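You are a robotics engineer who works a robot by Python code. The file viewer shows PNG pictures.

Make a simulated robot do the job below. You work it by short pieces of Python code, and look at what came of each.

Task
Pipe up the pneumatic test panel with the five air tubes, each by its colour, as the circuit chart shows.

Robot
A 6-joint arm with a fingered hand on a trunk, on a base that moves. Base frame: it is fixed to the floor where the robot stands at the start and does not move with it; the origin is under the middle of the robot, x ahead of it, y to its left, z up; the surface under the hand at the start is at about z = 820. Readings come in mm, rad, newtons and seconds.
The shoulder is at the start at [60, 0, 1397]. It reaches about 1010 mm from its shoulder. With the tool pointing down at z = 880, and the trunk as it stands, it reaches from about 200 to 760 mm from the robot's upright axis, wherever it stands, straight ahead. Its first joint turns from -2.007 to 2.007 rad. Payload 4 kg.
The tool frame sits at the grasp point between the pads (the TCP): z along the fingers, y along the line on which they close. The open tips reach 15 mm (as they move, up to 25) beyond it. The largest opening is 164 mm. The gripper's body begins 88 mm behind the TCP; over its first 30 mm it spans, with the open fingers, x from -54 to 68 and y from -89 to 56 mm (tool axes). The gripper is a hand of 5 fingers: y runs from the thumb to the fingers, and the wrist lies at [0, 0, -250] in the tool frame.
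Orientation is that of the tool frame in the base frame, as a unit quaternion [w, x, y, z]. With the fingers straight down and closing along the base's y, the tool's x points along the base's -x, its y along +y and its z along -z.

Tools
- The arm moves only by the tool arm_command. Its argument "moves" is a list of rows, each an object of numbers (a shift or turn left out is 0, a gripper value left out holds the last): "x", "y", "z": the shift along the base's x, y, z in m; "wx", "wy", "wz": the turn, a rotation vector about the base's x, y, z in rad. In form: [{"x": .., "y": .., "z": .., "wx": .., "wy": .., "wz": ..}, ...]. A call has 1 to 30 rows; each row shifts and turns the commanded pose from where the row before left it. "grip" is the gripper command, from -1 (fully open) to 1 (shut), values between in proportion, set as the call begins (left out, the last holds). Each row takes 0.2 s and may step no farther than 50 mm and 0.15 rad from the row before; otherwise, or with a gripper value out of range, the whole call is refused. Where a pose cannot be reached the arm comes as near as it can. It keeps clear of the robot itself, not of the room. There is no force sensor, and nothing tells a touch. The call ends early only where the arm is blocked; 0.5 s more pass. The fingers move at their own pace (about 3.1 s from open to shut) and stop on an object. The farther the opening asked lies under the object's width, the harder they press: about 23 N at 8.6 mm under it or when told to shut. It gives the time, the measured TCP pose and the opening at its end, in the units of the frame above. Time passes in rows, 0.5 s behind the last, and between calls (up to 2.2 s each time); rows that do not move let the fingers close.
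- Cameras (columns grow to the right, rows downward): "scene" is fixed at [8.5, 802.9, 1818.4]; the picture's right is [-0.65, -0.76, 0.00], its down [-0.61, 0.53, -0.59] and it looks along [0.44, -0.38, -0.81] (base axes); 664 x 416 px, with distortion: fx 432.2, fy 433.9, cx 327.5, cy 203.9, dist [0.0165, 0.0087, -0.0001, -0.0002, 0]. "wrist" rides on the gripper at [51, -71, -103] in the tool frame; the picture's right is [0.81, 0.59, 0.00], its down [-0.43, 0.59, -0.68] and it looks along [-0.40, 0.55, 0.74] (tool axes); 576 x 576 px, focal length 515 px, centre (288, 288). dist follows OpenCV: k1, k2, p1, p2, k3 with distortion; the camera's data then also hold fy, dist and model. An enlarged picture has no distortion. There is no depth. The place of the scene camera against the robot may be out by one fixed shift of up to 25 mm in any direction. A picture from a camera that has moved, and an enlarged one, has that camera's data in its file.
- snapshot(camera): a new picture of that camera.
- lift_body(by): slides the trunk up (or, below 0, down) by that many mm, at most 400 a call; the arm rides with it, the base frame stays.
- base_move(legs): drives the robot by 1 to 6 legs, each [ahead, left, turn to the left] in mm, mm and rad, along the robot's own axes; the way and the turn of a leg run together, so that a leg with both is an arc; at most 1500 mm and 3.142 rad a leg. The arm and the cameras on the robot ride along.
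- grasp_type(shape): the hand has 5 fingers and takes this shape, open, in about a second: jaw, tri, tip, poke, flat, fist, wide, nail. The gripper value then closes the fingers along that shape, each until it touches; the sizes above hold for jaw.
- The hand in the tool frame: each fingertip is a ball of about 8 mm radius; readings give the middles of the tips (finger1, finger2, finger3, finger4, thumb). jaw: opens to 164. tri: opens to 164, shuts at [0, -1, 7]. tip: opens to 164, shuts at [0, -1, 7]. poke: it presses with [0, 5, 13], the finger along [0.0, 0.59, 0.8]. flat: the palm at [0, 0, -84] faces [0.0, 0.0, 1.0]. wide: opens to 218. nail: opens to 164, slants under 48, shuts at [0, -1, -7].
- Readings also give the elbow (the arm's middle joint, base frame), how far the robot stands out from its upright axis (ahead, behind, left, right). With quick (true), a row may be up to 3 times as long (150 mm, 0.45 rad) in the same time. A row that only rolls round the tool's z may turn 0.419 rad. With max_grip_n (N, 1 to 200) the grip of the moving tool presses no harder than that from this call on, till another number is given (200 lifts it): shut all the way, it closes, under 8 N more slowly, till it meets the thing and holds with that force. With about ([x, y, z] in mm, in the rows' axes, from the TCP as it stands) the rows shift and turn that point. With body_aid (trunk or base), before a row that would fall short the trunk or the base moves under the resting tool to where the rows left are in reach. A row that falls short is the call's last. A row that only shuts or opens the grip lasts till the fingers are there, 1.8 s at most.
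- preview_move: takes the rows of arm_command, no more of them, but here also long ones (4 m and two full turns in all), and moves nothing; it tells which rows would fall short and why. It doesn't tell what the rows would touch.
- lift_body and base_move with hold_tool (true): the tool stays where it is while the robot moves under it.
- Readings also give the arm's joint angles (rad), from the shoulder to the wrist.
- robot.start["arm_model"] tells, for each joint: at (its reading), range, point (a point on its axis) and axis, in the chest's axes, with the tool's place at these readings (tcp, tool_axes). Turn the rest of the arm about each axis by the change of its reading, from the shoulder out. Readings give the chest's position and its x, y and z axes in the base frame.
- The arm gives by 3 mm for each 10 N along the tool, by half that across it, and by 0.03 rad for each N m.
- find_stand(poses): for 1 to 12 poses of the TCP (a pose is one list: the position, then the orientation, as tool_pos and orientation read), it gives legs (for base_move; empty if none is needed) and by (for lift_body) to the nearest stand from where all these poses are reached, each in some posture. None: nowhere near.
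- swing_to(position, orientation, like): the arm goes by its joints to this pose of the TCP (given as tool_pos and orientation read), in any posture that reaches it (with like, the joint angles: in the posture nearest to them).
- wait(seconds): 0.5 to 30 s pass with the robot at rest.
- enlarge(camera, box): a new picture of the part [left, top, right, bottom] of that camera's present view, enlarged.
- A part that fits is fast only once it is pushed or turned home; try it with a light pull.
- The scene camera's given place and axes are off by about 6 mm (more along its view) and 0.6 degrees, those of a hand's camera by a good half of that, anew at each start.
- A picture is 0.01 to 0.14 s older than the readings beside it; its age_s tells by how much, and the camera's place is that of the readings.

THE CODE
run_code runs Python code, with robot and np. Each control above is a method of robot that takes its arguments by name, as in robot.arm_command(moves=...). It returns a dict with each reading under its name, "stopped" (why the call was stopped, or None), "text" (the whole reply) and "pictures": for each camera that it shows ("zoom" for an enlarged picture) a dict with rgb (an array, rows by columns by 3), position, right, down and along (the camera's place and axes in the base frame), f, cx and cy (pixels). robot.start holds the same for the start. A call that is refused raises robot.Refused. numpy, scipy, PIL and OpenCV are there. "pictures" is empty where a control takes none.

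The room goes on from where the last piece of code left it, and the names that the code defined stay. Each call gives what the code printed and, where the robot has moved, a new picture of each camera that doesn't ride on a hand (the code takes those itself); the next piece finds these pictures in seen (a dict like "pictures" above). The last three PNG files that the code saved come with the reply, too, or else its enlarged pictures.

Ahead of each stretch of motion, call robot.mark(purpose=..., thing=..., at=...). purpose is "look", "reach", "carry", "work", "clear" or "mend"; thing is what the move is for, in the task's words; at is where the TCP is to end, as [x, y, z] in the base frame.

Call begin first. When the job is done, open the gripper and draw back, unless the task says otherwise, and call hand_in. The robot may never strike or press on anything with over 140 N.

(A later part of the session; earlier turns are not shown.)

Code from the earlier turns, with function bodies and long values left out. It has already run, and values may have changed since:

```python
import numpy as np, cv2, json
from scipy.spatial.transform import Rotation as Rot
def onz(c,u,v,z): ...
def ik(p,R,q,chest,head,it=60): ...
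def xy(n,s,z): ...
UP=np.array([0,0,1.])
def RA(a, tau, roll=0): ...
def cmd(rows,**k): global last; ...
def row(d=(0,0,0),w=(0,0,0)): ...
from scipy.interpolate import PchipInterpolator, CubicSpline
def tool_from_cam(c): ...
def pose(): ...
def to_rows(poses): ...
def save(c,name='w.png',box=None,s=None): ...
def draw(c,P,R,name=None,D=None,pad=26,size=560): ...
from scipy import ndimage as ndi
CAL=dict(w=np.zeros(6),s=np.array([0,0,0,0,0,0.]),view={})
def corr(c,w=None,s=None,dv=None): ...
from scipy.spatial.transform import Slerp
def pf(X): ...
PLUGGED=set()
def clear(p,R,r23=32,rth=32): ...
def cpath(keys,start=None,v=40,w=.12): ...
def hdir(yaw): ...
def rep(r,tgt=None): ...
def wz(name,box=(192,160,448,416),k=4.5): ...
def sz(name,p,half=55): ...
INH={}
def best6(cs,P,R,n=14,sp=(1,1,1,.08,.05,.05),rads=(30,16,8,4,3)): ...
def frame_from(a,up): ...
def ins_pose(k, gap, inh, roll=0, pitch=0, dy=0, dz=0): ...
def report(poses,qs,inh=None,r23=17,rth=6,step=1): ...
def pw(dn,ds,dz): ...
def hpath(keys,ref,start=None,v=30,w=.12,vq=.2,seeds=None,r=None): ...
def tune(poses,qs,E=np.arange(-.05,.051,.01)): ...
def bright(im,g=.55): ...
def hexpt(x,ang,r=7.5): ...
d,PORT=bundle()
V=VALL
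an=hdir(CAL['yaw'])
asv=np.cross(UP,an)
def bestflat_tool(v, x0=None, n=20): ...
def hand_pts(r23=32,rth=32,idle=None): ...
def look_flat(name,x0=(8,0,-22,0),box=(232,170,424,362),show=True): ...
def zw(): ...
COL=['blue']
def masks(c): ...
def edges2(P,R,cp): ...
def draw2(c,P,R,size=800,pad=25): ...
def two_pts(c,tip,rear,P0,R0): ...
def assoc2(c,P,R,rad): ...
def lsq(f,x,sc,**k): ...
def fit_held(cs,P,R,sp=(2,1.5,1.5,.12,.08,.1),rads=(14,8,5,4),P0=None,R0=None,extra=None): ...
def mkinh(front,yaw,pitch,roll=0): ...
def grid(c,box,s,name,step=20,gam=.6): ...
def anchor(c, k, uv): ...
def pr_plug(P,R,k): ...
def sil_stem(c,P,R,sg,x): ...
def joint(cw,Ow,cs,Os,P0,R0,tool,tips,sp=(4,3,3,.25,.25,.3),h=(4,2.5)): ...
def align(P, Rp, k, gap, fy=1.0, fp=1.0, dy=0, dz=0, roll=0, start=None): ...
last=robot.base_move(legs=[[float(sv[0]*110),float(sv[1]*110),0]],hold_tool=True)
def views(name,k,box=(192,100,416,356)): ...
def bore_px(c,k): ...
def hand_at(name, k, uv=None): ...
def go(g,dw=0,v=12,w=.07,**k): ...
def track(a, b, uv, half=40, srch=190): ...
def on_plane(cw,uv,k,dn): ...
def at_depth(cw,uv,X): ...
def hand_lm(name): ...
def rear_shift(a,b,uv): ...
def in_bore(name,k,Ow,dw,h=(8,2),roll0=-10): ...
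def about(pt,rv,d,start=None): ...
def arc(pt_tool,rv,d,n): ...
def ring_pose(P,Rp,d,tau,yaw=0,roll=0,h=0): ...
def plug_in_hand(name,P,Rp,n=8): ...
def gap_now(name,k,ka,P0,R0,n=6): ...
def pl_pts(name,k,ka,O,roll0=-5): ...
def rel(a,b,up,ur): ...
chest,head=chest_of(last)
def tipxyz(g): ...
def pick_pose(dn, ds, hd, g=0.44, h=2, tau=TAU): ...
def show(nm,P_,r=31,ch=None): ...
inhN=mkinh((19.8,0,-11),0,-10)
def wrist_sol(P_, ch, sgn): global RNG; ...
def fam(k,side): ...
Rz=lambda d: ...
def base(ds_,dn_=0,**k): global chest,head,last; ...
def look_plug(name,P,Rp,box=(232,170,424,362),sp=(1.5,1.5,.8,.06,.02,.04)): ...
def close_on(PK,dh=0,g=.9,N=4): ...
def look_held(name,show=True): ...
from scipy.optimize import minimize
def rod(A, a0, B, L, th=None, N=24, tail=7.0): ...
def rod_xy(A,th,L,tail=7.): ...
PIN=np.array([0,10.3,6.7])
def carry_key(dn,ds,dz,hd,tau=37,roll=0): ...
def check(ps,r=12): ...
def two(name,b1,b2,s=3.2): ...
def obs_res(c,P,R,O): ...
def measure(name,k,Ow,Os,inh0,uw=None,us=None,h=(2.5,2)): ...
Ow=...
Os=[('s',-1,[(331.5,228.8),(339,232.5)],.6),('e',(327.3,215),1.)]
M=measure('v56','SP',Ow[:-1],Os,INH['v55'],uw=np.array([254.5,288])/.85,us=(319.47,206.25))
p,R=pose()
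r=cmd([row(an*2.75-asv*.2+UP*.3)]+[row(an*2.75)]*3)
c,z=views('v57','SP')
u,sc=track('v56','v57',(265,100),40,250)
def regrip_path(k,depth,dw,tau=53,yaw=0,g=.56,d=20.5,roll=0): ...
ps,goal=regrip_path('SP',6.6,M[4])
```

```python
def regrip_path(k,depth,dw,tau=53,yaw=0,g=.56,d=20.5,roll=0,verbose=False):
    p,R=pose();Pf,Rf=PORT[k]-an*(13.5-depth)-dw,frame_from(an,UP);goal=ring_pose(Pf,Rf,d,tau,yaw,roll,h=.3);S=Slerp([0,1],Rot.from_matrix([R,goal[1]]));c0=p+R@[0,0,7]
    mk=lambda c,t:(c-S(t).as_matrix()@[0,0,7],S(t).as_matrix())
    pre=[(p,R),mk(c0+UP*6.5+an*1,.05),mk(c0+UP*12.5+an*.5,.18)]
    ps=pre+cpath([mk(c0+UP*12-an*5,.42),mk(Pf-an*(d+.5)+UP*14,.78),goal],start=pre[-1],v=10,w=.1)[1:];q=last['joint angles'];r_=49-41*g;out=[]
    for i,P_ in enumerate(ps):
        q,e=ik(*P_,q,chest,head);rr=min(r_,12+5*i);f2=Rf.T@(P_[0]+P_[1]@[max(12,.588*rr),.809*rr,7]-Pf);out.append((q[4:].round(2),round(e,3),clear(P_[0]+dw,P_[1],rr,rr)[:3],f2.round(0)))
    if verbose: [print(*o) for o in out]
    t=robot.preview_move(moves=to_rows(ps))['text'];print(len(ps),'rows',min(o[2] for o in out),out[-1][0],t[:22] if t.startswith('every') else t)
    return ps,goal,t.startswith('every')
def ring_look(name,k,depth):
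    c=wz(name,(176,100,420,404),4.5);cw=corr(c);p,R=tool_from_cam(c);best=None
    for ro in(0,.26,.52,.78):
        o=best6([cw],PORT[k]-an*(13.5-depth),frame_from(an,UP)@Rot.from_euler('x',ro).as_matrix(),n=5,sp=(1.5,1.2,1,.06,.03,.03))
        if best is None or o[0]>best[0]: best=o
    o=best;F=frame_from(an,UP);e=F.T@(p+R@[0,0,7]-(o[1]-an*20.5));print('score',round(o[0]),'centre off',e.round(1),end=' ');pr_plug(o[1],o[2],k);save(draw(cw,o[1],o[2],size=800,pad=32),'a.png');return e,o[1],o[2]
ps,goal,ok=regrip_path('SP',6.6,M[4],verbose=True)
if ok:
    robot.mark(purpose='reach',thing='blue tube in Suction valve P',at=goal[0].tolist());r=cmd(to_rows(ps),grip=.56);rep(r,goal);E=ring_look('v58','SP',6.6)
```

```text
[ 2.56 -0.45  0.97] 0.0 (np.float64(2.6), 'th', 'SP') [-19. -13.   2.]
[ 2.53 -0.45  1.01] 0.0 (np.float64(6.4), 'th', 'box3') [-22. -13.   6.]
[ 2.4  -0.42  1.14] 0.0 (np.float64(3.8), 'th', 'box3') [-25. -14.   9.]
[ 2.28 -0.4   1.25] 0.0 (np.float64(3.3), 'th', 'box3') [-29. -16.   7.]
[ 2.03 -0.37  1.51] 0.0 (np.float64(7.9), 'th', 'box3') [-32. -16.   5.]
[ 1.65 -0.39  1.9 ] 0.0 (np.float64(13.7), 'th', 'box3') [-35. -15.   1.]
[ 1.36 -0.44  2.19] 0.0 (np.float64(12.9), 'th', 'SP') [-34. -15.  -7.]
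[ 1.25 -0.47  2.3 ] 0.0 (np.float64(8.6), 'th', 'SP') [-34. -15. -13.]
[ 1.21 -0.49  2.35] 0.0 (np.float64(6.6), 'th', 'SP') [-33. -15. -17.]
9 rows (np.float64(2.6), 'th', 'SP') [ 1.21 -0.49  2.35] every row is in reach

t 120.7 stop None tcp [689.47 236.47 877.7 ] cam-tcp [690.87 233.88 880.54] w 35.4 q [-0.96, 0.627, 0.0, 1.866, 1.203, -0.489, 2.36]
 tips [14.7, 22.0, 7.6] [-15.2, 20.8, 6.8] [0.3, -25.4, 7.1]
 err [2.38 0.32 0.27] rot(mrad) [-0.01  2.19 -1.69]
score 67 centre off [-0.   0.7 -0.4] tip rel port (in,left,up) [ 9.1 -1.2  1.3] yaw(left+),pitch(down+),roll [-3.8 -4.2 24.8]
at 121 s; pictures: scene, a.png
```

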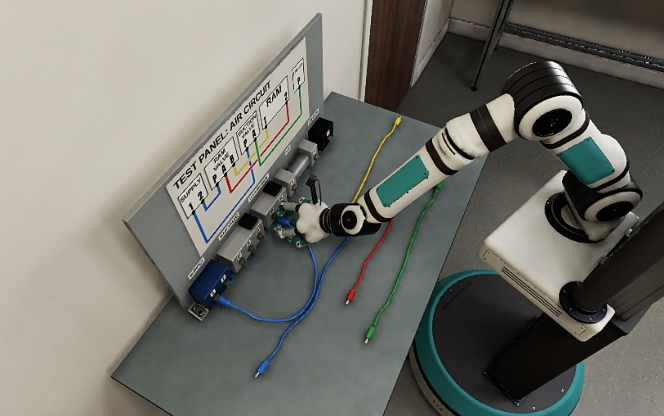

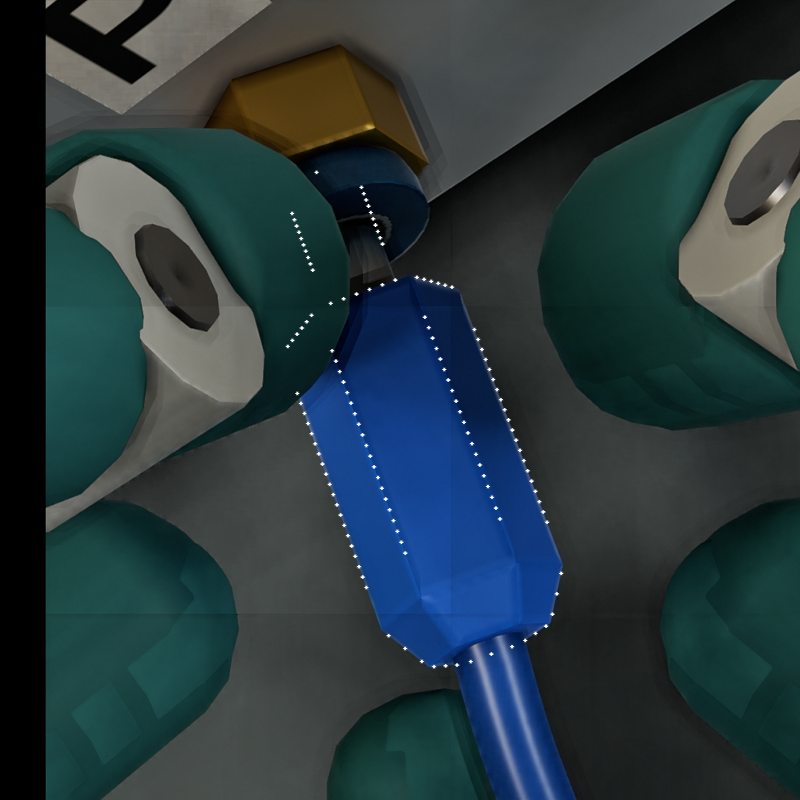

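```python
def press_home(k,E,name,push=13.,N=15):
    e,P_,R_=E;a=R_[:,0];cor=-asv*(e[1]-(a@asv)*22)-UP*(e[2]-a[2]*22)-an*e[0]*.5
    p,R=pose();robot.mark(purpose='work',thing='press the tube home in '+LONG[k],at=(p+an*7).tolist())
    r=cmd([row(cor*.7),row(cor*.3),row(UP*.5),row(UP*1.)]+[row(an*push/5+UP*.1)]*5,grip=1,max_grip_n=N);rep(r);d=pf(pose()[0])[0]-pf(p)[0];print(r['fingertips'],'moved',d.round(1),'asked',(pf(PORT['S1']+cor+UP*2+an*push)[0]).round(1))
    c=wz(name,(176,60,420,364),4.5);save(bright(c['rgb'],.7),'a.png',s=.8);z=sz(name,PORT[k]-an*10,28);grid(z,(182,100,482,320),3,'b.png',20,.6);return d
LONG={'S1':'Supply 1','S2':'Supply 2','VP':'Ram valve P','VA':'Ram valve A','VB':'Ram valve B','SP':'Suction valve P','SA':'Suction valve A','R1':'Ram 1','R2':'Ram 2','E':'Ejector P'}
d=press_home('SP',E,'v59')
```

```text
t 122.9 stop None tcp [697.48 232.82 884.  ] cam-tcp [697.74 231.39 885.76] w 9.5 q [-0.944, 0.63, 0.0, 1.841, 1.229, -0.468, 2.313]
 tips [8.7, 10.9, 6.6] [-9.3, 16.1, 6.4] [0.1, -8.5, 5.2]
[[9.1, -2.1, 6.5], [8.7, 10.9, 6.6], [-9.3, 16.1, 6.4], [-10.7, -2.7, 6.0], [0.1, -8.5, 5.2]] moved [ 6.9 -2.4  5.2] asked [13.  -2.1  4. ]
at 123 s; pictures: scene, a.png, b.png
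```

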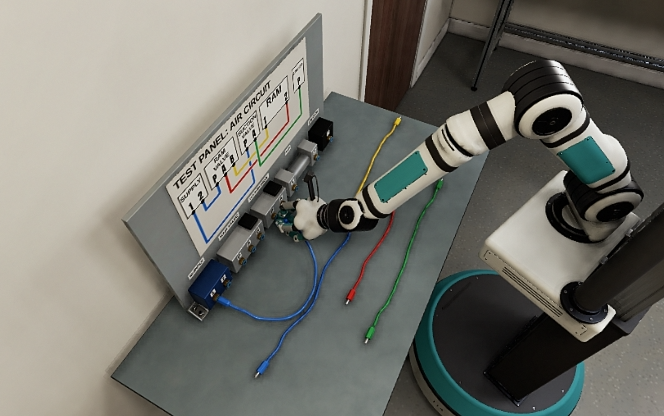

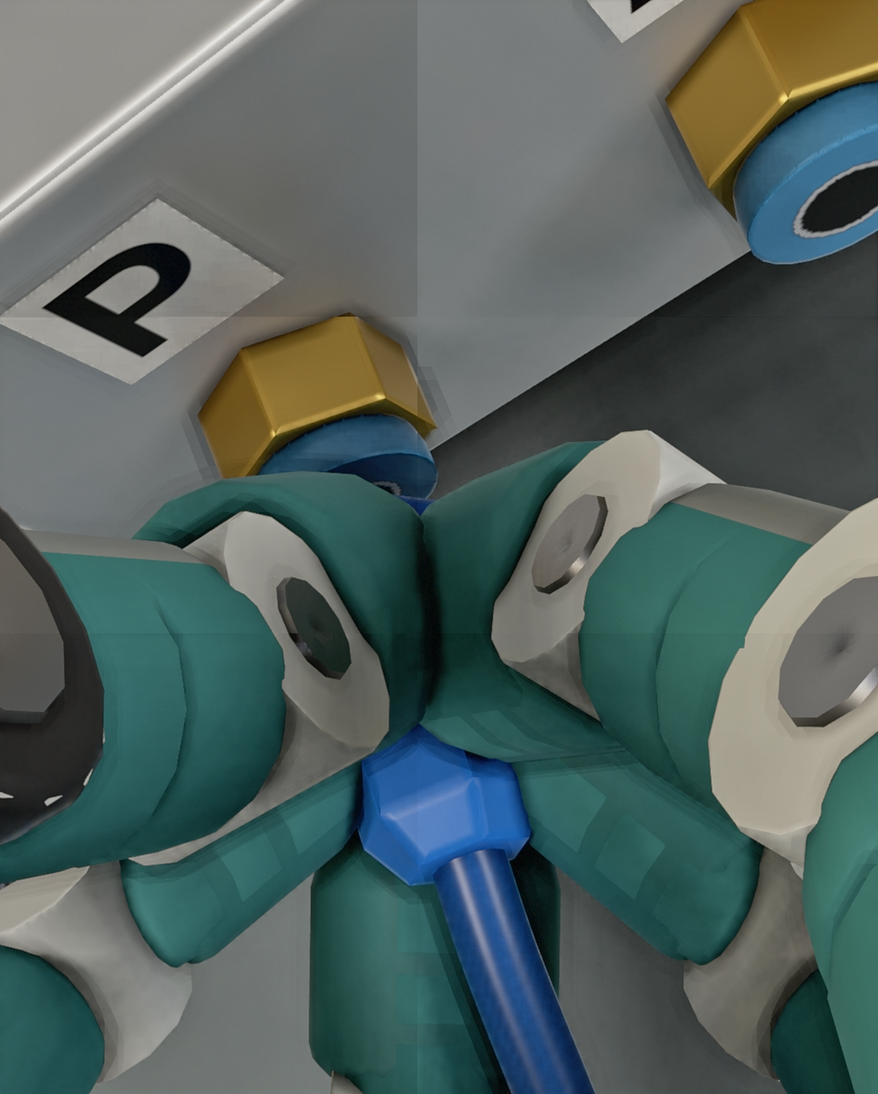

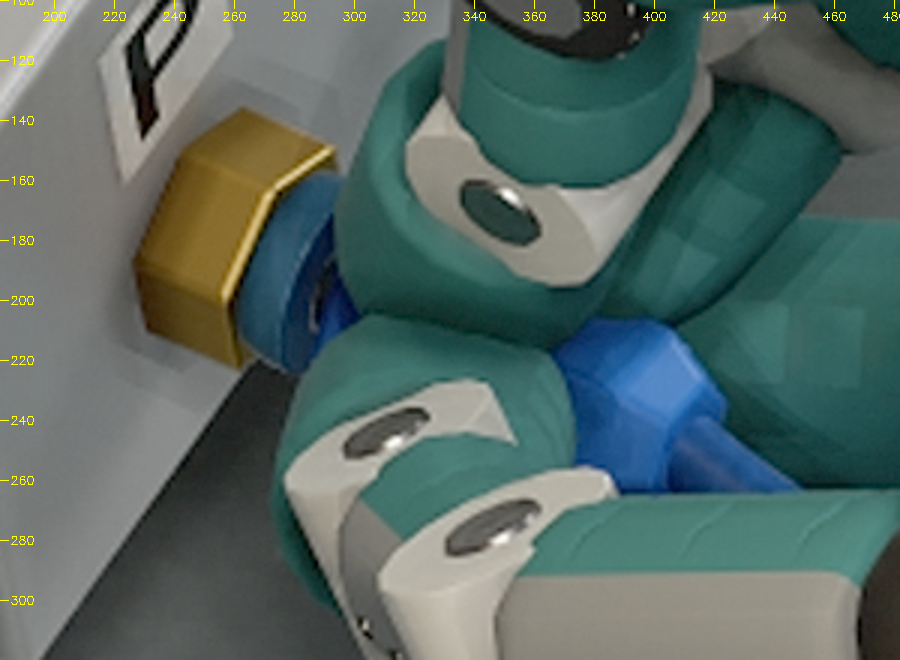

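```python
def press_more(k,name,d_,N=20,dz=0):
    p,R=pose();r=cmd([row(an*d_/3+UP*dz/3)]*3,max_grip_n=N);d=pf(pose()[0])[0]-pf(p)[0];print(r['fingertips'],'moved',d.round(1))
    c=wz(name,(176,60,420,364),4.5);z=sz(name,PORT[k]-an*10,28);save(np.hstack([bright(c['rgb'][420:1180,280:800],.7),cv2.resize(bright(z['rgb'][90:310,200:440],.7),(829,760),interpolation=cv2.INTER_CUBIC)]),'a.png',s=1);return d
d2=press_more('SP','v60',5.5,dz=-.8)
```

```text
[[8.9, -0.6, 5.1], [9.2, 11.0, 6.3], [-10.8, 16.2, 7.2], [-10.7, -2.7, 6.0], [0.0, -7.8, 3.7]] moved [ 2.8 -0.4 -1.7]
at 124 s; pictures: scene, a.png
```

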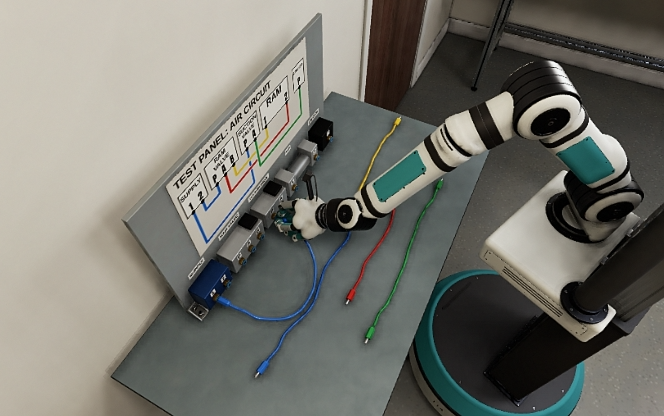

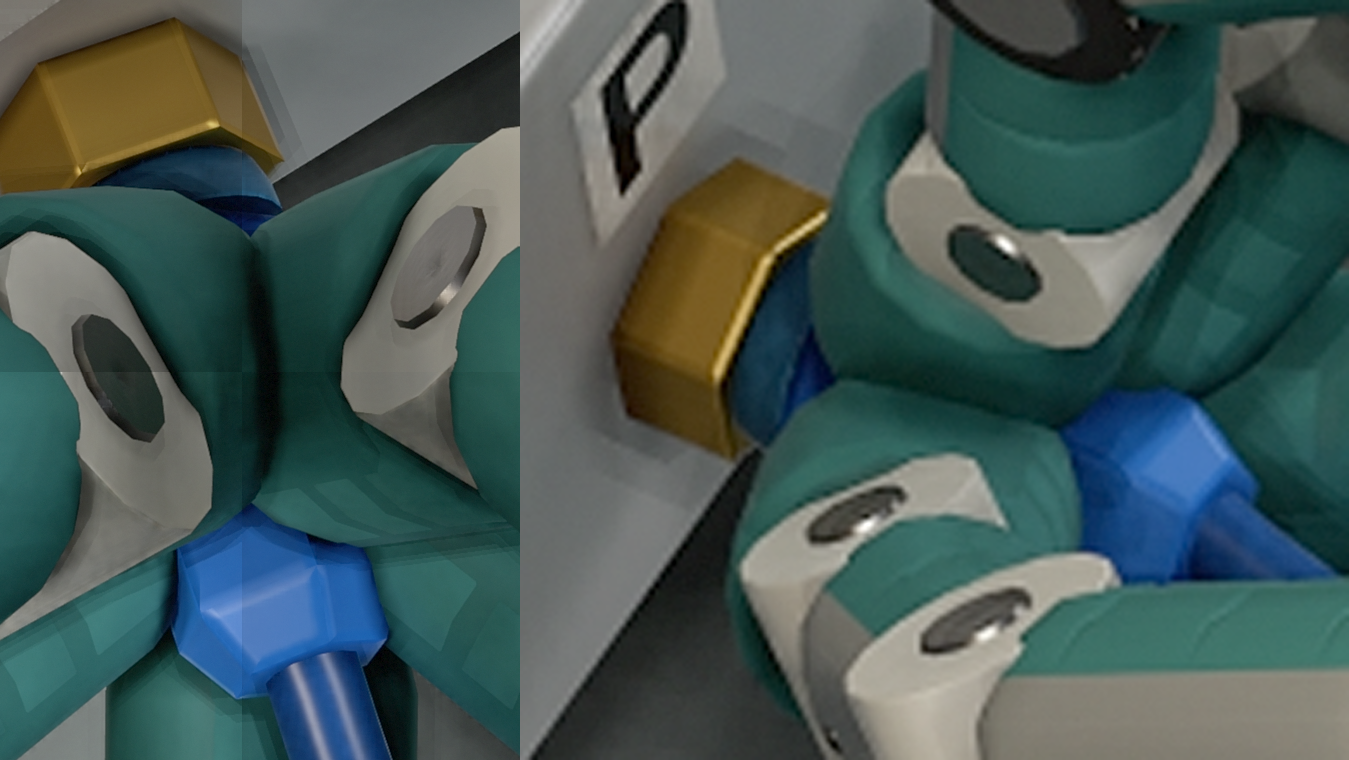

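```python
def pull_test(k,prev,name,back,up=(450,480),ur=None):
    p,R=pose();robot.mark(purpose='work',thing='light pull on the tube in '+LONG[k],at=(p-an*1).tolist())
    r=cmd([row(-an*back/4)]*4);print('moved',(pf(pose()[0])[0]-pf(p)[0]).round(1),'of',-back)
    c=wz(name,(176,60,420,364),4.5);rel(prev,name,np.array(up),np.array(ur));save(np.hstack([bright(V[n]['rgb'][400:1200,260:830],.7) for n in(prev,name)]),'a.png',s=1)
pull_test('SP','v60','v61',12.5,(450,500),(540,1095))
```

```text
moved [-1.9  1.1 -0.7] of -12.5
port px [-14 -20] 0.99 plug px [-12 -22] 0.99
at 125 s; pictures: scene, a.png
```

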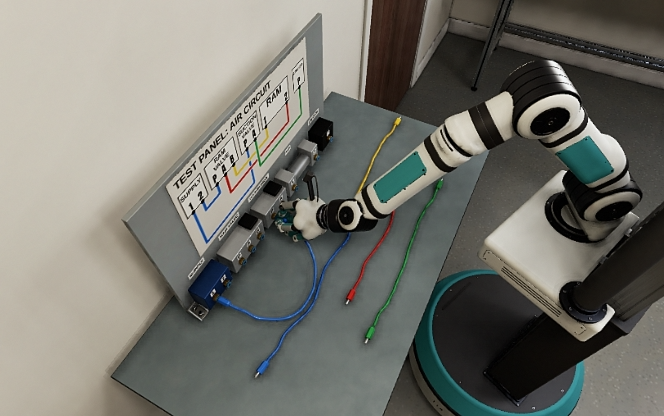

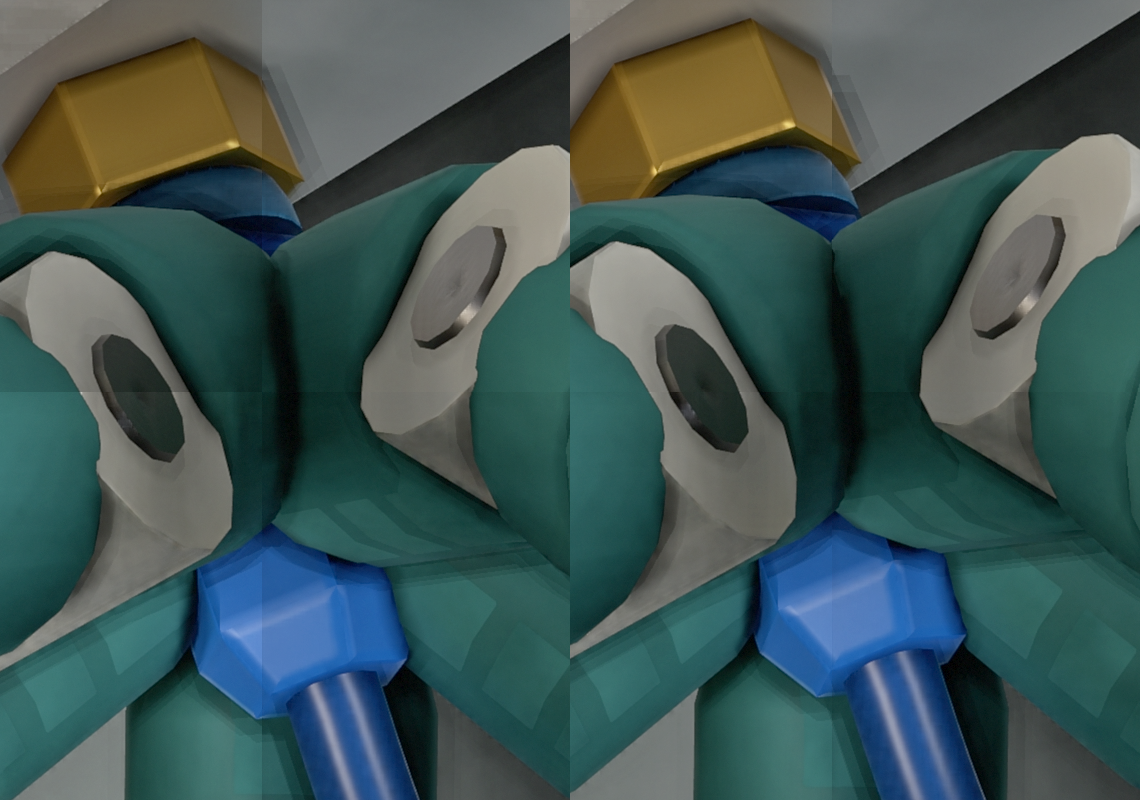

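```python
PLUGGED.add('SP')
z=sz('tmp',xy(590,140,828),80);cs=corr(z);save(z,'a.png',s=1.4)
for hd in(91,80): 
    P_=pick_pose(-133,-355.5,hd);print(hd,wrist_sol(P_,chest,1).round(2),wrist_sol(P_,chest,-1).round(2))
print([wrist_sol(P_,chest,-1).round(2) for P_ in fam('VB','L')],last['joint angles'])
```

```text
91 [-0.46  0.64  0.    1.79  0.88  0.89  1.01] [-0.46  0.64  0.    1.79  4.02 -0.89  4.15]
80 [-0.47  0.58  0.    1.88  0.99  0.77  1.07] [-0.47  0.58  0.    1.88  4.13 -0.77  4.21]
[array([-1.  ,  0.7 ,  0.  ,  1.55,  2.31, -0.5 ,  1.29]), array([-1.  ,  0.87,  0.  ,  1.16,  2.71, -0.95,  1.03]), array([-1.06,  0.73,  0.  ,  1.7 ,  1.36, -0.55,  2.24])] [-0.946, 0.63, 0.0, 1.845, 1.21, -0.476, 2.337]
at 125 s; pictures: a.png
```

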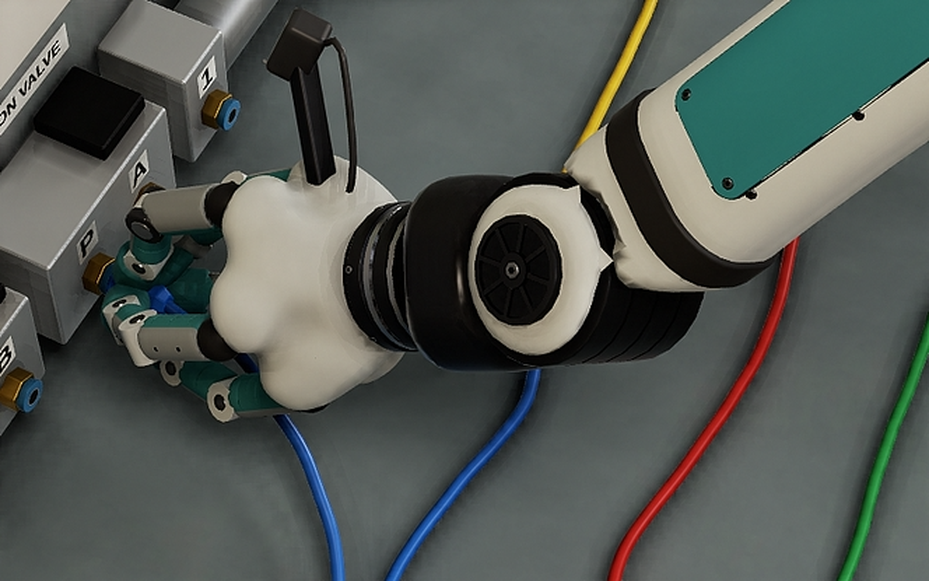

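```python
def leave_keys(up=40,back=26):
    p,R=pose();p=p-an*1.5;a=R@[0,-1,0.];a[2]=0;a/=np.linalg.norm(a)
    return (p,R),[(p-an*10+UP*3,R),(p-an*back+UP*up,RA(a,np.radians(49)))]
def plan_leave(via,goal,sgn,v=34,w=.13,vq=.24,up=40):
    st,ks=leave_keys(up);qg=wrist_sol(goal,chest,sgn)
    for j in(4,6):
        if qg[j]>3.05: qg[j]-=2*np.pi
    print('goal joints',qg.round(2))
    poses,qs=hpath(ks+list(via)+[goal],np.array([0,0,7.]),start=st,seeds=[None,None]+[None]*len(via)+[qg],v=v,w=w,vq=vq);return poses,qs
def rep2(poses,qs,r=31,step=2):
    for i in list(range(0,len(poses)-1,step))+[len(poses)-1]:
        P_=poses[i];low=min((X@P_[1].T+P_[0])[:,2].min() for X in hand_pts(r,r).values())-9.5-820.8
        print(i,pf(P_[0]+P_[1]@[0,0,7])[0].round(0),'tau %.0f'%np.degrees(np.arccos(-P_[1][2,2])),qs[i][4:].round(2),clear(*P_,r,r),'low %.0f'%low)
goal=pick_pose(-133,-355.5,91,h=22)
poses,qs=plan_leave([pw(-105,-310,48)],goal,1);rep2(poses,qs);ps=tune(poses,qs,np.arange(-.02,.021,.004))
```

```text
goal joints [-0.46  0.6   0.    1.79  0.85  0.92  1.04]
0 [ -19. -254.    3.] tau 53 [ 1.23 -0.48  2.32] (np.float64(4.5), 'th', 'box3') low 29
2 [ -37. -254.   22.] tau 52 [ 1.35 -0.47  2.23] (np.float64(17.2), 'f3', 'SP') low 49
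4 [ -53. -258.   44.] tau 48 [ 1.54 -0.38  1.9 ] (np.float64(38.2), 'f3', 'SP') low 71
6 [ -73. -274.   46.] tau 45 [ 1.53 -0.25  1.65] (np.float64(54.1), 'f4', 'SP') low 73
8 [ -93. -297.   48.] tau 42 [ 1.5  -0.06  1.42] (np.float64(71.5), 'th', 'SP') low 74
10 [-109. -313.   47.] tau 41 [1.41 0.18 1.24] (np.float64(87.6), 'th', 'SP') low 74
12 [-119. -323.   34.] tau 40 [1.28 0.41 1.13] (np.float64(90.9), 'f1', 'R1') low 62
14 [-127. -330.   15.] tau 39 [1.12 0.62 1.07] (np.float64(86.5), 'f1', 'R1') low 44
16 [-132. -334.   -3.] tau 38 [0.95 0.82 1.04] (np.float64(76.1), 'f1', 'R1') low 27
18 [-133. -335.  -12.] tau 37 [0.86 0.92 1.04] (np.float64(70.6), 'f1', 'R1') low 19
ok eps [0.0, 0.004, 0.008]
at 125 s; pictures: scene
```

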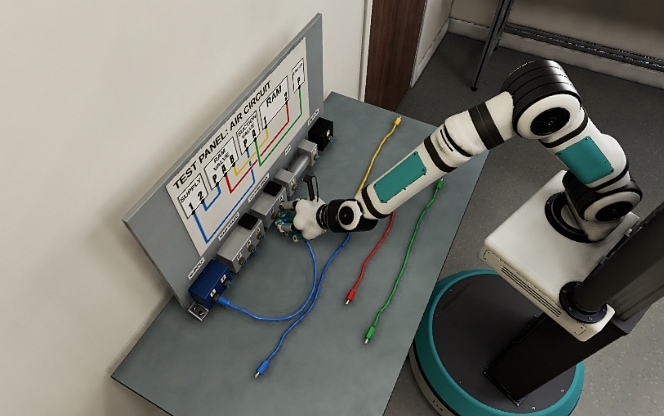

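```python
def run_leave(ps,thing,nxt,n1=4):
    rows=to_rows(ps);robot.mark(purpose='clear',thing=thing,at=ps[n1][0].tolist())
    r=cmd([row(),row()]+rows,grip=.44,max_grip_n=4);rep(r,ps[-1]);return r
run_leave(ps,'blue tube in Suction valve P','yellow tube')
COL[0]='yellow'
P0=pw(-133.7,-334.4,-48.6);PK=look_plug('v62',P0,frame_from(hdir(CAL['yaw']+np.radians(91.5)),UP),box=(250,140,442,332),sp=(2,3,1,.04,.02,.05))
w=robot.snapshot(camera='wrist')['pictures']['wrist'];save(bright(w['rgb'],.8),'b.png',s=1.4)
```

```text
t 129.8 stop None tcp [584.45 148.51 869.7 ] cam-tcp [585.13 146.3  869.62] w 46.5 q [-0.461, 0.578, 0.0, 1.815, 0.862, 0.909, 1.031]
 tips [17.6, 25.3, 5.9] [-18.2, 25.5, 6.6] [-0.1, -30.7, 5.6]
 err [-1.92 -1.55 -0.34] rot(mrad) [-4.03 -2.11 -3.5 ]
score 33 pf [-129.4 -333.9  -43.6] [114.6  -6.3  26.1]
 tips rel. to pinch place (fwd,left,up) [[-3.7, -10.7, 19.3], [-1.8, 25.1, 18.6]] hand yaw off -2.5
at 130 s; pictures: scene, a.png, b.png
```

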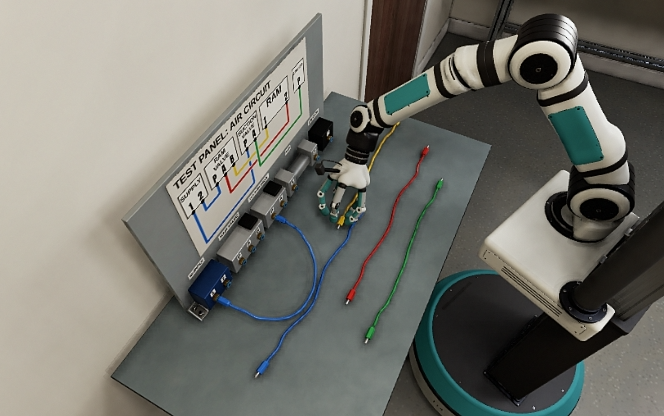

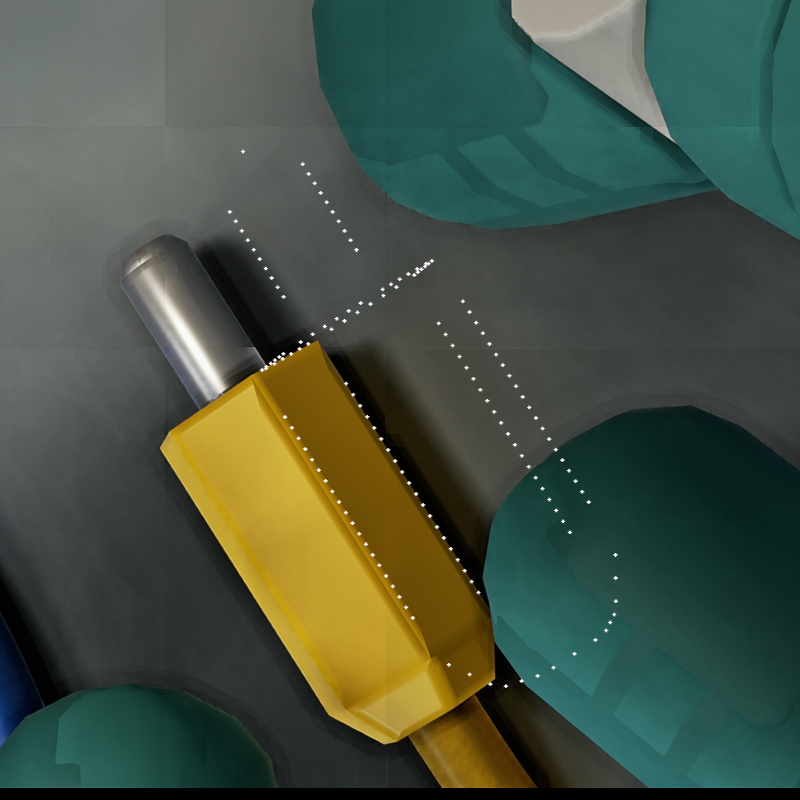

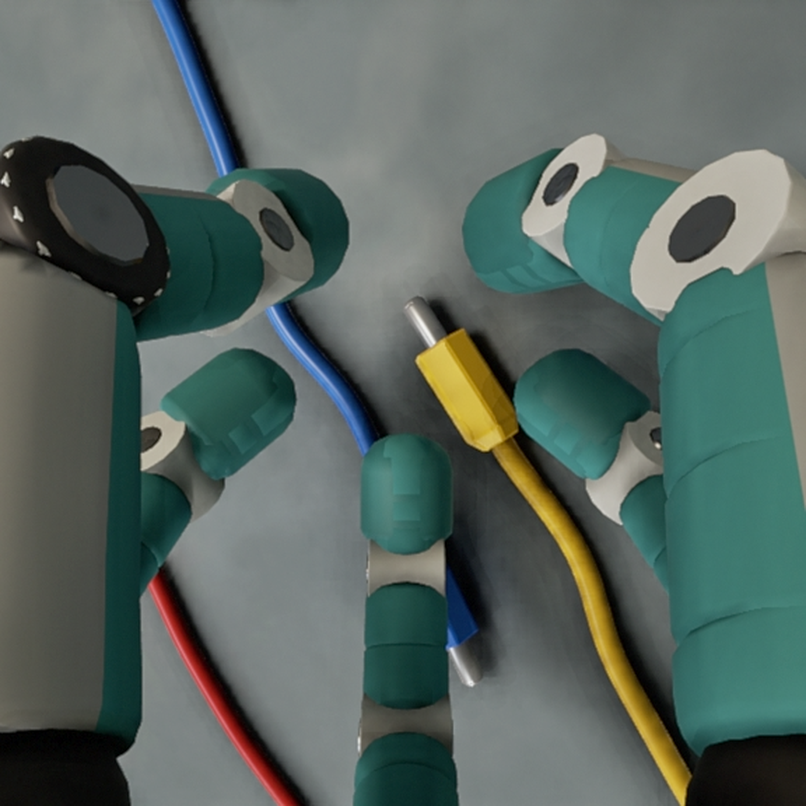

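```python
def auto_flat(c,hd,near=None,z=827.8):
    # first guess from the colour blob, then the edge fit; hd is the rough heading against the port axis
    c.pop('mk',None);m=masks(c)[0];s=c['f']/abs((c['position'][2]-z)/c['along'][2]);k=max(3,int(9*s))|1
    b=cv2.morphologyEx(m.astype(np.uint8),cv2.MORPH_OPEN,cv2.getStructuringElement(cv2.MORPH_ELLIPSE,(k,k)));l,n=ndi.label(b);cand=[]
    for i in range(1,n+1):
        ys,xs=np.nonzero(l==i);X=onz(c,xs.mean(),ys.mean(),z+1);cand.append((np.linalg.norm((X-near)[:2]) if near is not None else -len(xs),X))
    X=min(cand,key=lambda t:t[0])[1];best=None
    for dh in(-14,-7,0,7,14):
        ya=CAL['yaw']+np.radians(hd+dh);o=best6([c],np.r_[X[:2],z]+hdir(ya)*13.5,frame_from(hdir(ya),UP),n=4,sp=(1.5,1,.5,.1,.01,.04))
        if best is None or o[0]>best[0]: best=o
    return best[1:3],best[0]
def look_plug(name,hd,near=None,box=(232,170,424,362),new=True):
    c=wz(name,box,6) if new else V[name];cw=corr(c);(P,Rp),sc=auto_flat(cw,hd,near);p,R=tool_from_cam(c);INH[name]=(R.T@(P-p),R.T@Rp);e=Rot.from_matrix(Rp).as_euler('ZYX',degrees=True);e[0]=(e[0]-np.degrees(CAL['yaw'])+180)%360-180
    F=frame_from(Rp[:,0]*[1,1,0],UP);m=P-Rp[:,0]*21;T=c['tips']@R.T+p;print('score',round(sc),'pinch place pf',pf(m)[0].round(1),'heading,pitch,roll',e.round(1))
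    print(' tips rel. to pinch place (fwd,left,up)',[(F.T@(T[i]-m)).round(1).tolist() for i in(1,2)],'hand yaw off',np.degrees(np.arctan2(*(F.T@R@[0,-1,0])[[1,0]])).round(1))
    save(draw(cw,P,Rp,size=700,pad=28),'a.png');return P,Rp,F.T@((T[1]+T[2])/2-m),F,pf(m)[0],e[0]
PK=look_plug('v62',91,new=False)
cw=corr(w);print([pf(onz(cw,u/1.4,v/1.4,z_))[0].round(0).tolist() for u,v,z_ in((280,318,824),(340,390,824),(365,445,825),(450,590,828),(460,640,828),(470,680,828))])
```

```text
score 87 pinch place pf [-139.6 -355.6  -50.5] heading,pitch,roll [95.5  0.4  0.2]
 tips rel. to pinch place (fwd,left,up) [[-4.3, -21.9, 23.9], [-1.1, 13.7, 23.1]] hand yaw off -4.6
[[-179.0, -308.0, -52.0], [-172.0, -333.0, -52.0], [-173.0, -349.0, -51.0], [-169.0, -392.0, -48.0], [-173.0, -405.0, -48.0], [-175.0, -415.0, -48.0]]
at 130 s; pictures: a.png
```

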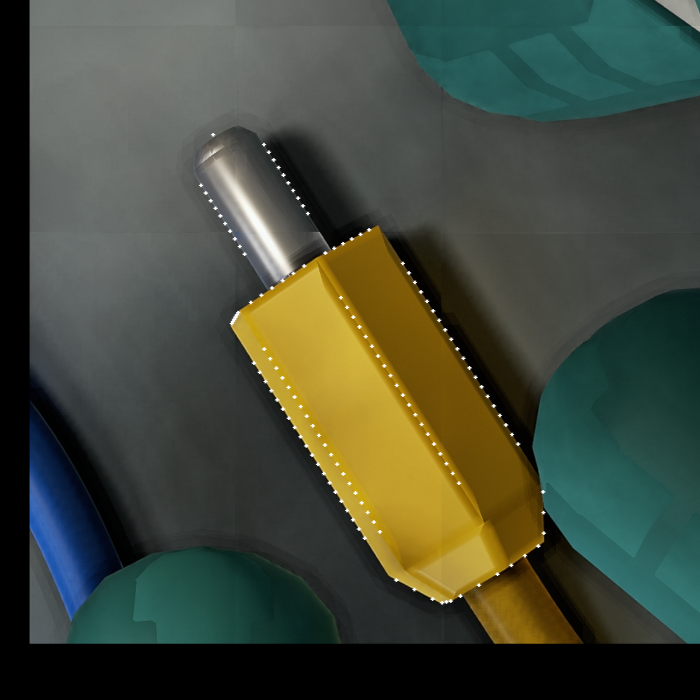

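```python
def descend(PK,dyaw=0,h=1.7,thing='',g=.44):
    m=PK[4];goal=pick_pose(m[0],m[1],PK[5]+dyaw,h=h+m[2]+49.1,g=g);mid=(goal[0]+UP*10,goal[1]);p,R=pose()
    ps=cpath([mid,goal] if p[2]>mid[0][2]+5 else [goal],v=9,w=.06);robot.mark(purpose='reach',thing=thing,at=goal[0].tolist());r=cmd(to_rows(ps));rep(r,goal)
print(PORT['S1'][2]-827.3)
descend(PK,2.5,thing='yellow tube, first end');PK=look_plug('v63',96)
```

```text
49.1139495886797
t 131.3 stop None tcp [579.18 148.26 848.2 ] cam-tcp [580.53 147.09 850.12] w 46.5 q [-0.461, 0.651, 0.0, 1.758, 0.824, 0.969, 0.944]
 tips [17.6, 25.3, 5.9] [-18.2, 25.5, 6.6] [0.2, -30.7, 6.8]
 err [ 1.97 -0.56  1.87] rot(mrad) [3.44 3.39 4.23]
score 93 pinch place pf [-139.  -355.6  -48.3] heading,pitch,roll [95.3  0.4  0.1]
 tips rel. to pinch place (fwd,left,up) [[-0.6, -19.0, 2.0], [-2.2, 16.8, 1.4]] hand yaw off 2.9
at 131 s; pictures: scene, a.png
```

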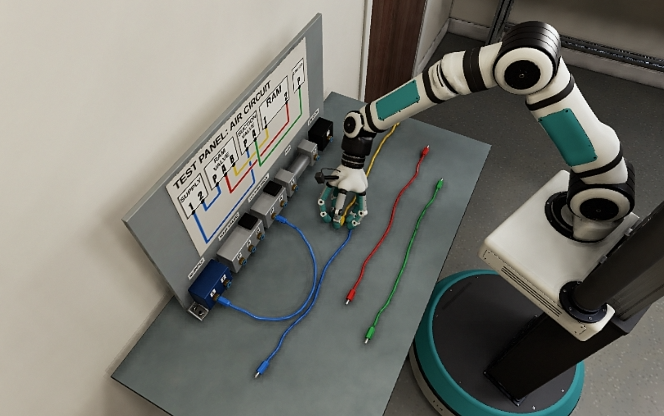

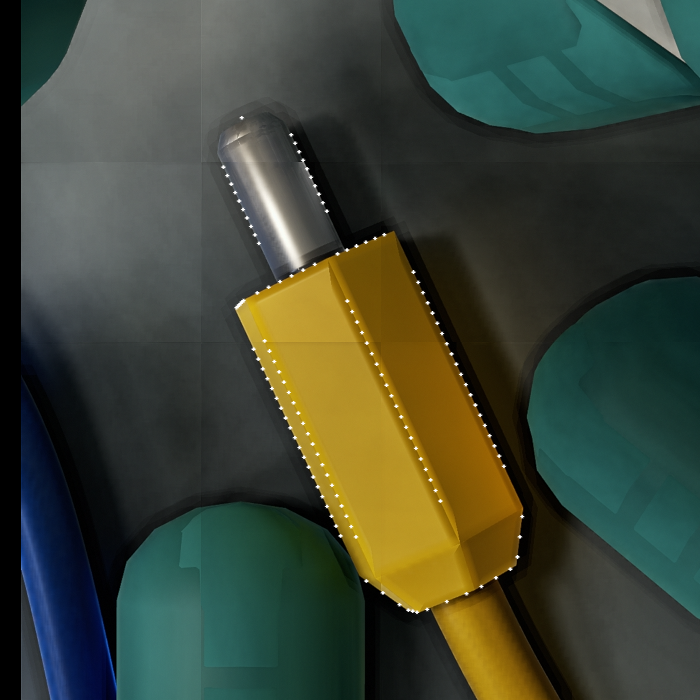

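```python
close_on(PK);look_held('v64',False)
p,R=pose();robot.mark(purpose='carry',thing='yellow tube to Ram valve B',at=(p+UP*22).tolist())
r=cmd([row((0,0,d)) for d in (4,5,6,7)],max_grip_n=7);rep(r);print(r['fingertips']);look_held('v65',False)
save(np.hstack([bright(V[k]['rgb'][:1000,100:950],.75) for k in('v64','v65')]),'a.png',s=.8)
```

```text
t 132.9 stop None tcp [578.48 141.43 841.  ] cam-tcp [579.4  140.63 840.91] w 11.9 q [-0.449, 0.667, 0.0, 1.759, 0.827, 0.962, 0.922]
 tips [12.8, 10.1, 6.4] [-12.5, 8.7, 7.3] [0.3, -10.7, 6.7]
[[9.9, -2.9, 5.1], [12.8, 10.1, 6.4], [-12.5, 8.7, 7.3], [-11.1, -4.0, 5.7], [0.3, -10.7, 6.7]] [838.6 829.7 829.8 838.8 842. ]
t 134.2 stop None tcp [578.42 143.18 863.6 ] cam-tcp [580.05 141.35 863.83] w 10.6 q [-0.449, 0.621, 0.0, 1.763, 0.808, 0.99, 0.958]
 tips [11.6, 8.6, 6.1] [-12.5, 8.7, 7.3] [0.3, -10.7, 6.7]
[[8.5, -3.6, 5.0], [11.6, 8.6, 6.1], [-12.5, 8.7, 7.3], [-10.1, -3.6, 5.0], [0.3, -10.7, 6.7]]
at 134 s; pictures: scene, a.png
```

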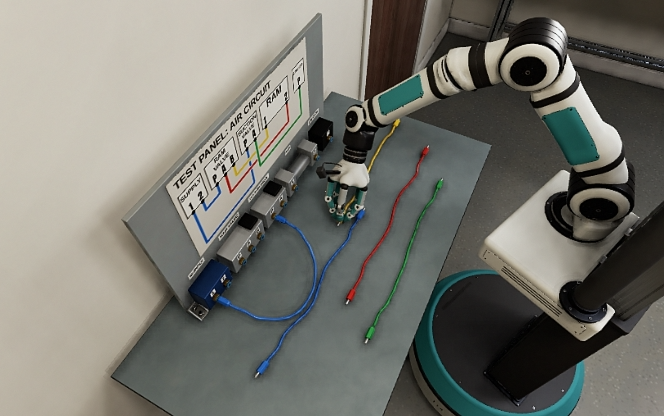

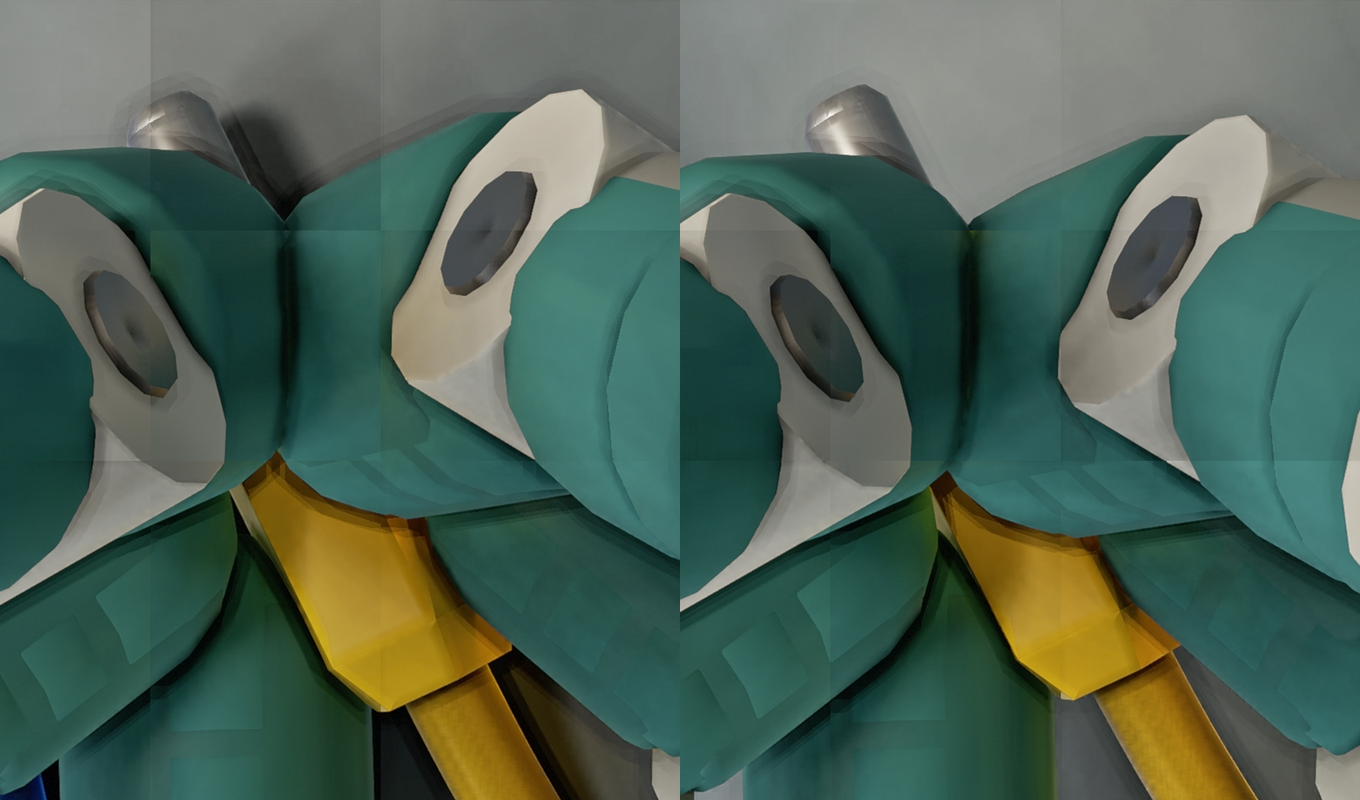

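```python
def drag(path,th0,L,f,N=18,wp=90,lift=110):
    # path rows: dn,ds,heading(deg) of the pinch; th: directions of the tube's links going away from the hand
    l=L/N;th=np.array(th0,float);s_=(np.arange(N)+1)*l;wt=np.where(s_>lift,l,0.);wt[np.argmax(s_>lift)]+=lift*.6;wt[-1]+=wp;out=[];Xo=None
    for dn,ds,hd in path:
        a0=np.radians(hd)+np.pi;A=np.array([dn,ds])+7*np.array([np.cos(a0),np.sin(a0)]);pos=lambda x:A+l*np.c_[np.cumsum(np.cos(x)),np.cumsum(np.sin(x))]
        if Xo is None: Xo=pos(th)
        def E(x):
            d=np.diff(np.r_[a0,x]);w_=np.r_[2,np.ones(N-1)]/l;wd=w_*d;g=wd.copy();g[:-1]-=wd[1:];D=pos(x)-Xo;nr=np.sqrt((D*D).sum(1)+.05);F=np.cumsum((f*wt[:,None]*D/nr[:,None])[::-1],0)[::-1]
            return 1e3*(.5*wd@d+f*wt@nr),1e3*(g+l*(-F[:,0]*np.sin(x)+F[:,1]*np.cos(x)))
        th=minimize(E,th,jac=True,method='BFGS').x;Xo=pos(th);out.append(2*(th[0]-a0)/l)
    return np.array(out),Xo
def dense(keys,n=45):
    K=np.array(keys,float);u=np.r_[0,np.cumsum(np.maximum(np.linalg.norm(np.diff(K[:,:2],axis=0),axis=1),np.abs(np.diff(K[:,2]))*1.5))];return PchipInterpolator(u,K)(np.linspace(0,u[-1],n))
for f in(1e-7,2e-7,4e-7):
    M_,X=drag(dense([(-102,15,66),(-65,10,30),(-21,0,0)]),np.r_[np.linspace(np.radians(250),np.radians(270),5),np.full(13,np.radians(270))],425,f);print(f,'b1 peak 1/R',(1/M_[np.abs(M_).argmax()]).round(0),'apex',X[X[:,0].argmin()].round(0),'end',X[-1].round(0))
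cand={'direct':[(-139,-350,95),(-125,-260,70),(-85,-200,30),(-45,-185,0)],
'wide':[(-139,-350,95),(-160,-280,85),(-160,-210,60),(-110,-180,20),(-45,-185,0)],
'over':[(-139,-350,95),(-160,-260,90),(-160,-160,70),(-115,-130,35),(-70,-165,10),(-45,-185,0)],
'far':[(-139,-350,95),(-220,-280,100),(-240,-210,65),(-150,-185,25),(-45,-185,0)]}
for f in(1e-7,2e-7,4e-7):
    for k,v in cand.items():
        M_,X=drag(dense(v),np.full(18,np.radians(272)),405,f);print(f,k,'M x1000 max',(np.abs(M_).max()*1000).round(1),'end',(M_[-1]*1000).round(1),'apex',X[X[:,0].argmin()].round(0),'far end',X[-1].round(0))
```

```text
1e-07 b1 peak 1/R 96.0 apex [-171. -238.] end [-165. -356.]
2e-07 b1 peak 1/R 73.0 apex [-146. -204.] end [-132. -369.]
4e-07 b1 peak 1/R 56.0 apex [-133. -214.] end [-126. -379.]
1e-07 direct M x1000 max 10.1 end 10.1 apex [-225. -513.] far end [-225. -513.]
1e-07 wide M x1000 max 9.1 end 8.2 apex [-265. -493.] far end [-265. -493.]
1e-07 over M x1000 max 8.3 end 7.8 apex [-218. -461.] far end [-217. -506.]
1e-07 far M x1000 max 8.1 end 7.6 apex [-305. -471.] far end [-305. -471.]
2e-07 direct M x1000 max 14.0 end 14.0 apex [-170. -400.] far end [-164. -535.]
2e-07 wide M x1000 max 12.3 end 11.2 apex [-191. -410.] far end [-184. -522.]
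2e-07 over M x1000 max 10.6 end 8.8 apex [-186. -338.] far end [-156. -515.]
2e-07 far M x1000 max 10.8 end 10.6 apex [-218. -514.] far end [-218. -514.]
4e-07 direct M x1000 max 18.7 end 18.7 apex [-150. -390.] far end [-142. -547.]
4e-07 wide M x1000 max 16.1 end 14.7 apex [-172. -377.] far end [-157. -533.]
4e-07 over M x1000 max 13.4 end 9.2 apex [-176. -320.] far end [-145. -520.]
4e-07 far M x1000 max 13.8 end 13.6 apex [-190. -414.] far end [-184. -526.]
at 134 s; pictures: none, as the robot has not moved
```

```python
def seeds_for(keys,signs):
    out=[]
    for k_,s_ in zip(keys,signs):
        if not isinstance(k_,tuple): out.append(None);continue
        q=wrist_sol(k_,chest,s_)
        for j in(4,6):
            if q[j]>3.3: q[j]-=2*np.pi
        out.append(q)
    print([None if q is None else q[4:].round(2).tolist() for q in out]);return out
def path_hd(poses):
    o=[]
    for p_,R_ in poses:
        a=R_@inhN[1][:,0];o.append([*pf(p_+R_@PIN)[0][:2],(np.degrees(np.arctan2(a[1],a[0])-CAL['yaw'])+180)%360-180])
    return np.array(o)
inh=mkinh((20.5,1,-11),3,-12);goal=ins_pose('VB',10,inh)
keys=[carry_key(-150,-300,-4,94),carry_key(-160,-180,3,72),pw(-120,-135,3),pw(-75,-160,3),goal]
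poses,qs=hpath(keys,PIN,seeds=seeds_for(keys,[1,1,0,0,-1]),v=20,w=.115,vq=.2);report(poses,qs,inh,16,11,step=2)
M_,X=drag(dense(path_hd(poses),60),np.full(18,np.radians(272)),405,3e-7);print((M_[::4]*1000).round(1),X[::3].round(0).tolist())
ps=tune(poses,qs,np.arange(-.02,.021,.004));print(len(poses))
```

```text
[[0.85, 0.91, 1.08], [1.05, 0.53, 1.44], None, None, [2.37, -0.56, 1.28]]
0 [-144. -328.  -27.] [101.  -2.   1.] [-0.45  0.63  1.75  0.8   0.99  0.97] 84.2 f1 R1
2 [-147. -312.  -18.] [100.  -2.   1.] [-0.48  0.6   1.77  0.82  0.97  1.  ] 91.7 f1 R1
4 [-152. -279.   -7.] [97. -2.  1.] [-0.55  0.56  1.8   0.85  0.91  1.08] 88.9 f1 SP
6 [-157. -243.   -4.] [92. -2.  2.] [-0.62  0.54  1.83  0.9   0.83  1.19] 84.3 f1 SP
8 [-160. -207.   -2.] [85. -1.  2.] [-0.7   0.51  1.86  0.95  0.73  1.32] 88.9 f1 SP
10 [-158. -170.   -0.] [77. -2.  2.] [-0.79  0.5   1.89  1.02  0.59  1.43] 99.5 f1 SP
12 [-141. -138.    1.] [70. -3. -2.] [-0.87  0.51  1.89  1.14  0.41  1.45] 107.0 f1 SP
14 [-115. -117.    2.] [60. -6. -4.] [-0.94  0.53  1.87  1.33  0.22  1.44] 97.7 f1 VA
16 [ -96. -123.    2.] [48. -7. -5.] [-0.98  0.54  1.86  1.53  0.05  1.43] 86.1 f1 VA
18 [ -70. -139.    2.] [34. -7. -4.] [-1.01  0.57  1.82  1.75 -0.13  1.4 ] 68.2 f1 VA
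20 [ -50. -154.    2.] [23. -6. -3.] [-1.03  0.6   1.75  1.96 -0.28  1.37] 51.1 th VA
22 [ -36. -169.    1.] [11. -4. -2.] [-1.04  0.65  1.65  2.16 -0.42  1.33] 36.6 th VB
24 [ -25. -182.    0.] [ 2. -1. -0.] [-1.03  0.69  1.55  2.33 -0.54  1.29] 24.5 th VB
25 [ -23. -185.    0.] [-0.  0.  0.] [-1.02  0.7   1.53  2.37 -0.57  1.29] 22.3 th VB
[-2.9 -0.9  0.1  1.   2.1  3.3  4.4  5.2  5.5  5.6  6.4  8.2  8.2 10.2 12.7] [[-75.0, -187.0], [-130.0, -225.0], [-159.0, -285.0], [-167.0, -352.0], [-164.0, -419.0], [-155.0, -486.0]]
ok eps [-0.004, 0.0, 0.004, 0.008, 0.012]
26
at 134 s; pictures: scene
```

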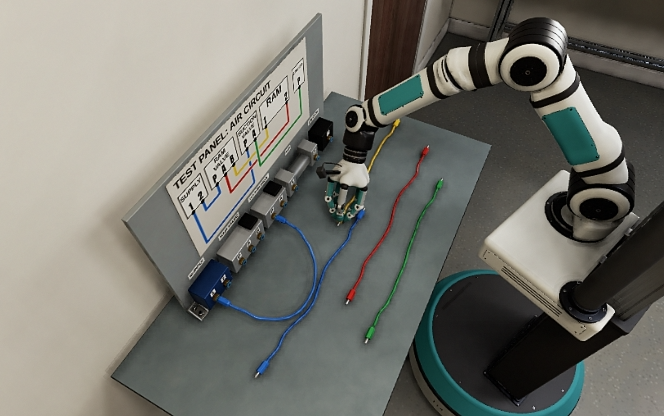

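```python
robot.mark(purpose='carry',thing='yellow tube to Ram valve B',at=goal[0].tolist());r=cmd(to_rows(ps));rep(r,goal);print(r['fingertips'])
def show_views(name,k):
    c,z=views(name,k);save(bright(c['rgb'],.7),'a.png',s=.85);grid(z,(270,150,420,280),6.5,'b.png',10,.6);print('bores',bore_px(c,k),bore_px(z,k))
show_views('v66','VB')
```

```text
t 139.8 stop None tcp [678.4 301.4 889.6] cam-tcp [678.76 300.9  891.58] w 8.0 q [-1.025, 0.682, 0.0, 1.553, 2.354, -0.562, 1.3]
 tips [9.6, 10.3, 8.4] [-10.1, 11.0, 7.9] [-0.8, -13.1, 6.2]
 err [-2.12 -0.66  0.14] rot(mrad) [-2.16 -0.08  0.49]
[[10.7, -4.3, 6.3], [9.6, 10.3, 8.4], [-10.1, 11.0, 7.9], [-12.0, -3.7, 7.0], [-0.8, -13.1, 6.2]]
bores [200.01 170.85] [317.33 205.92]
at 140 s; pictures: scene, a.png, b.png
```

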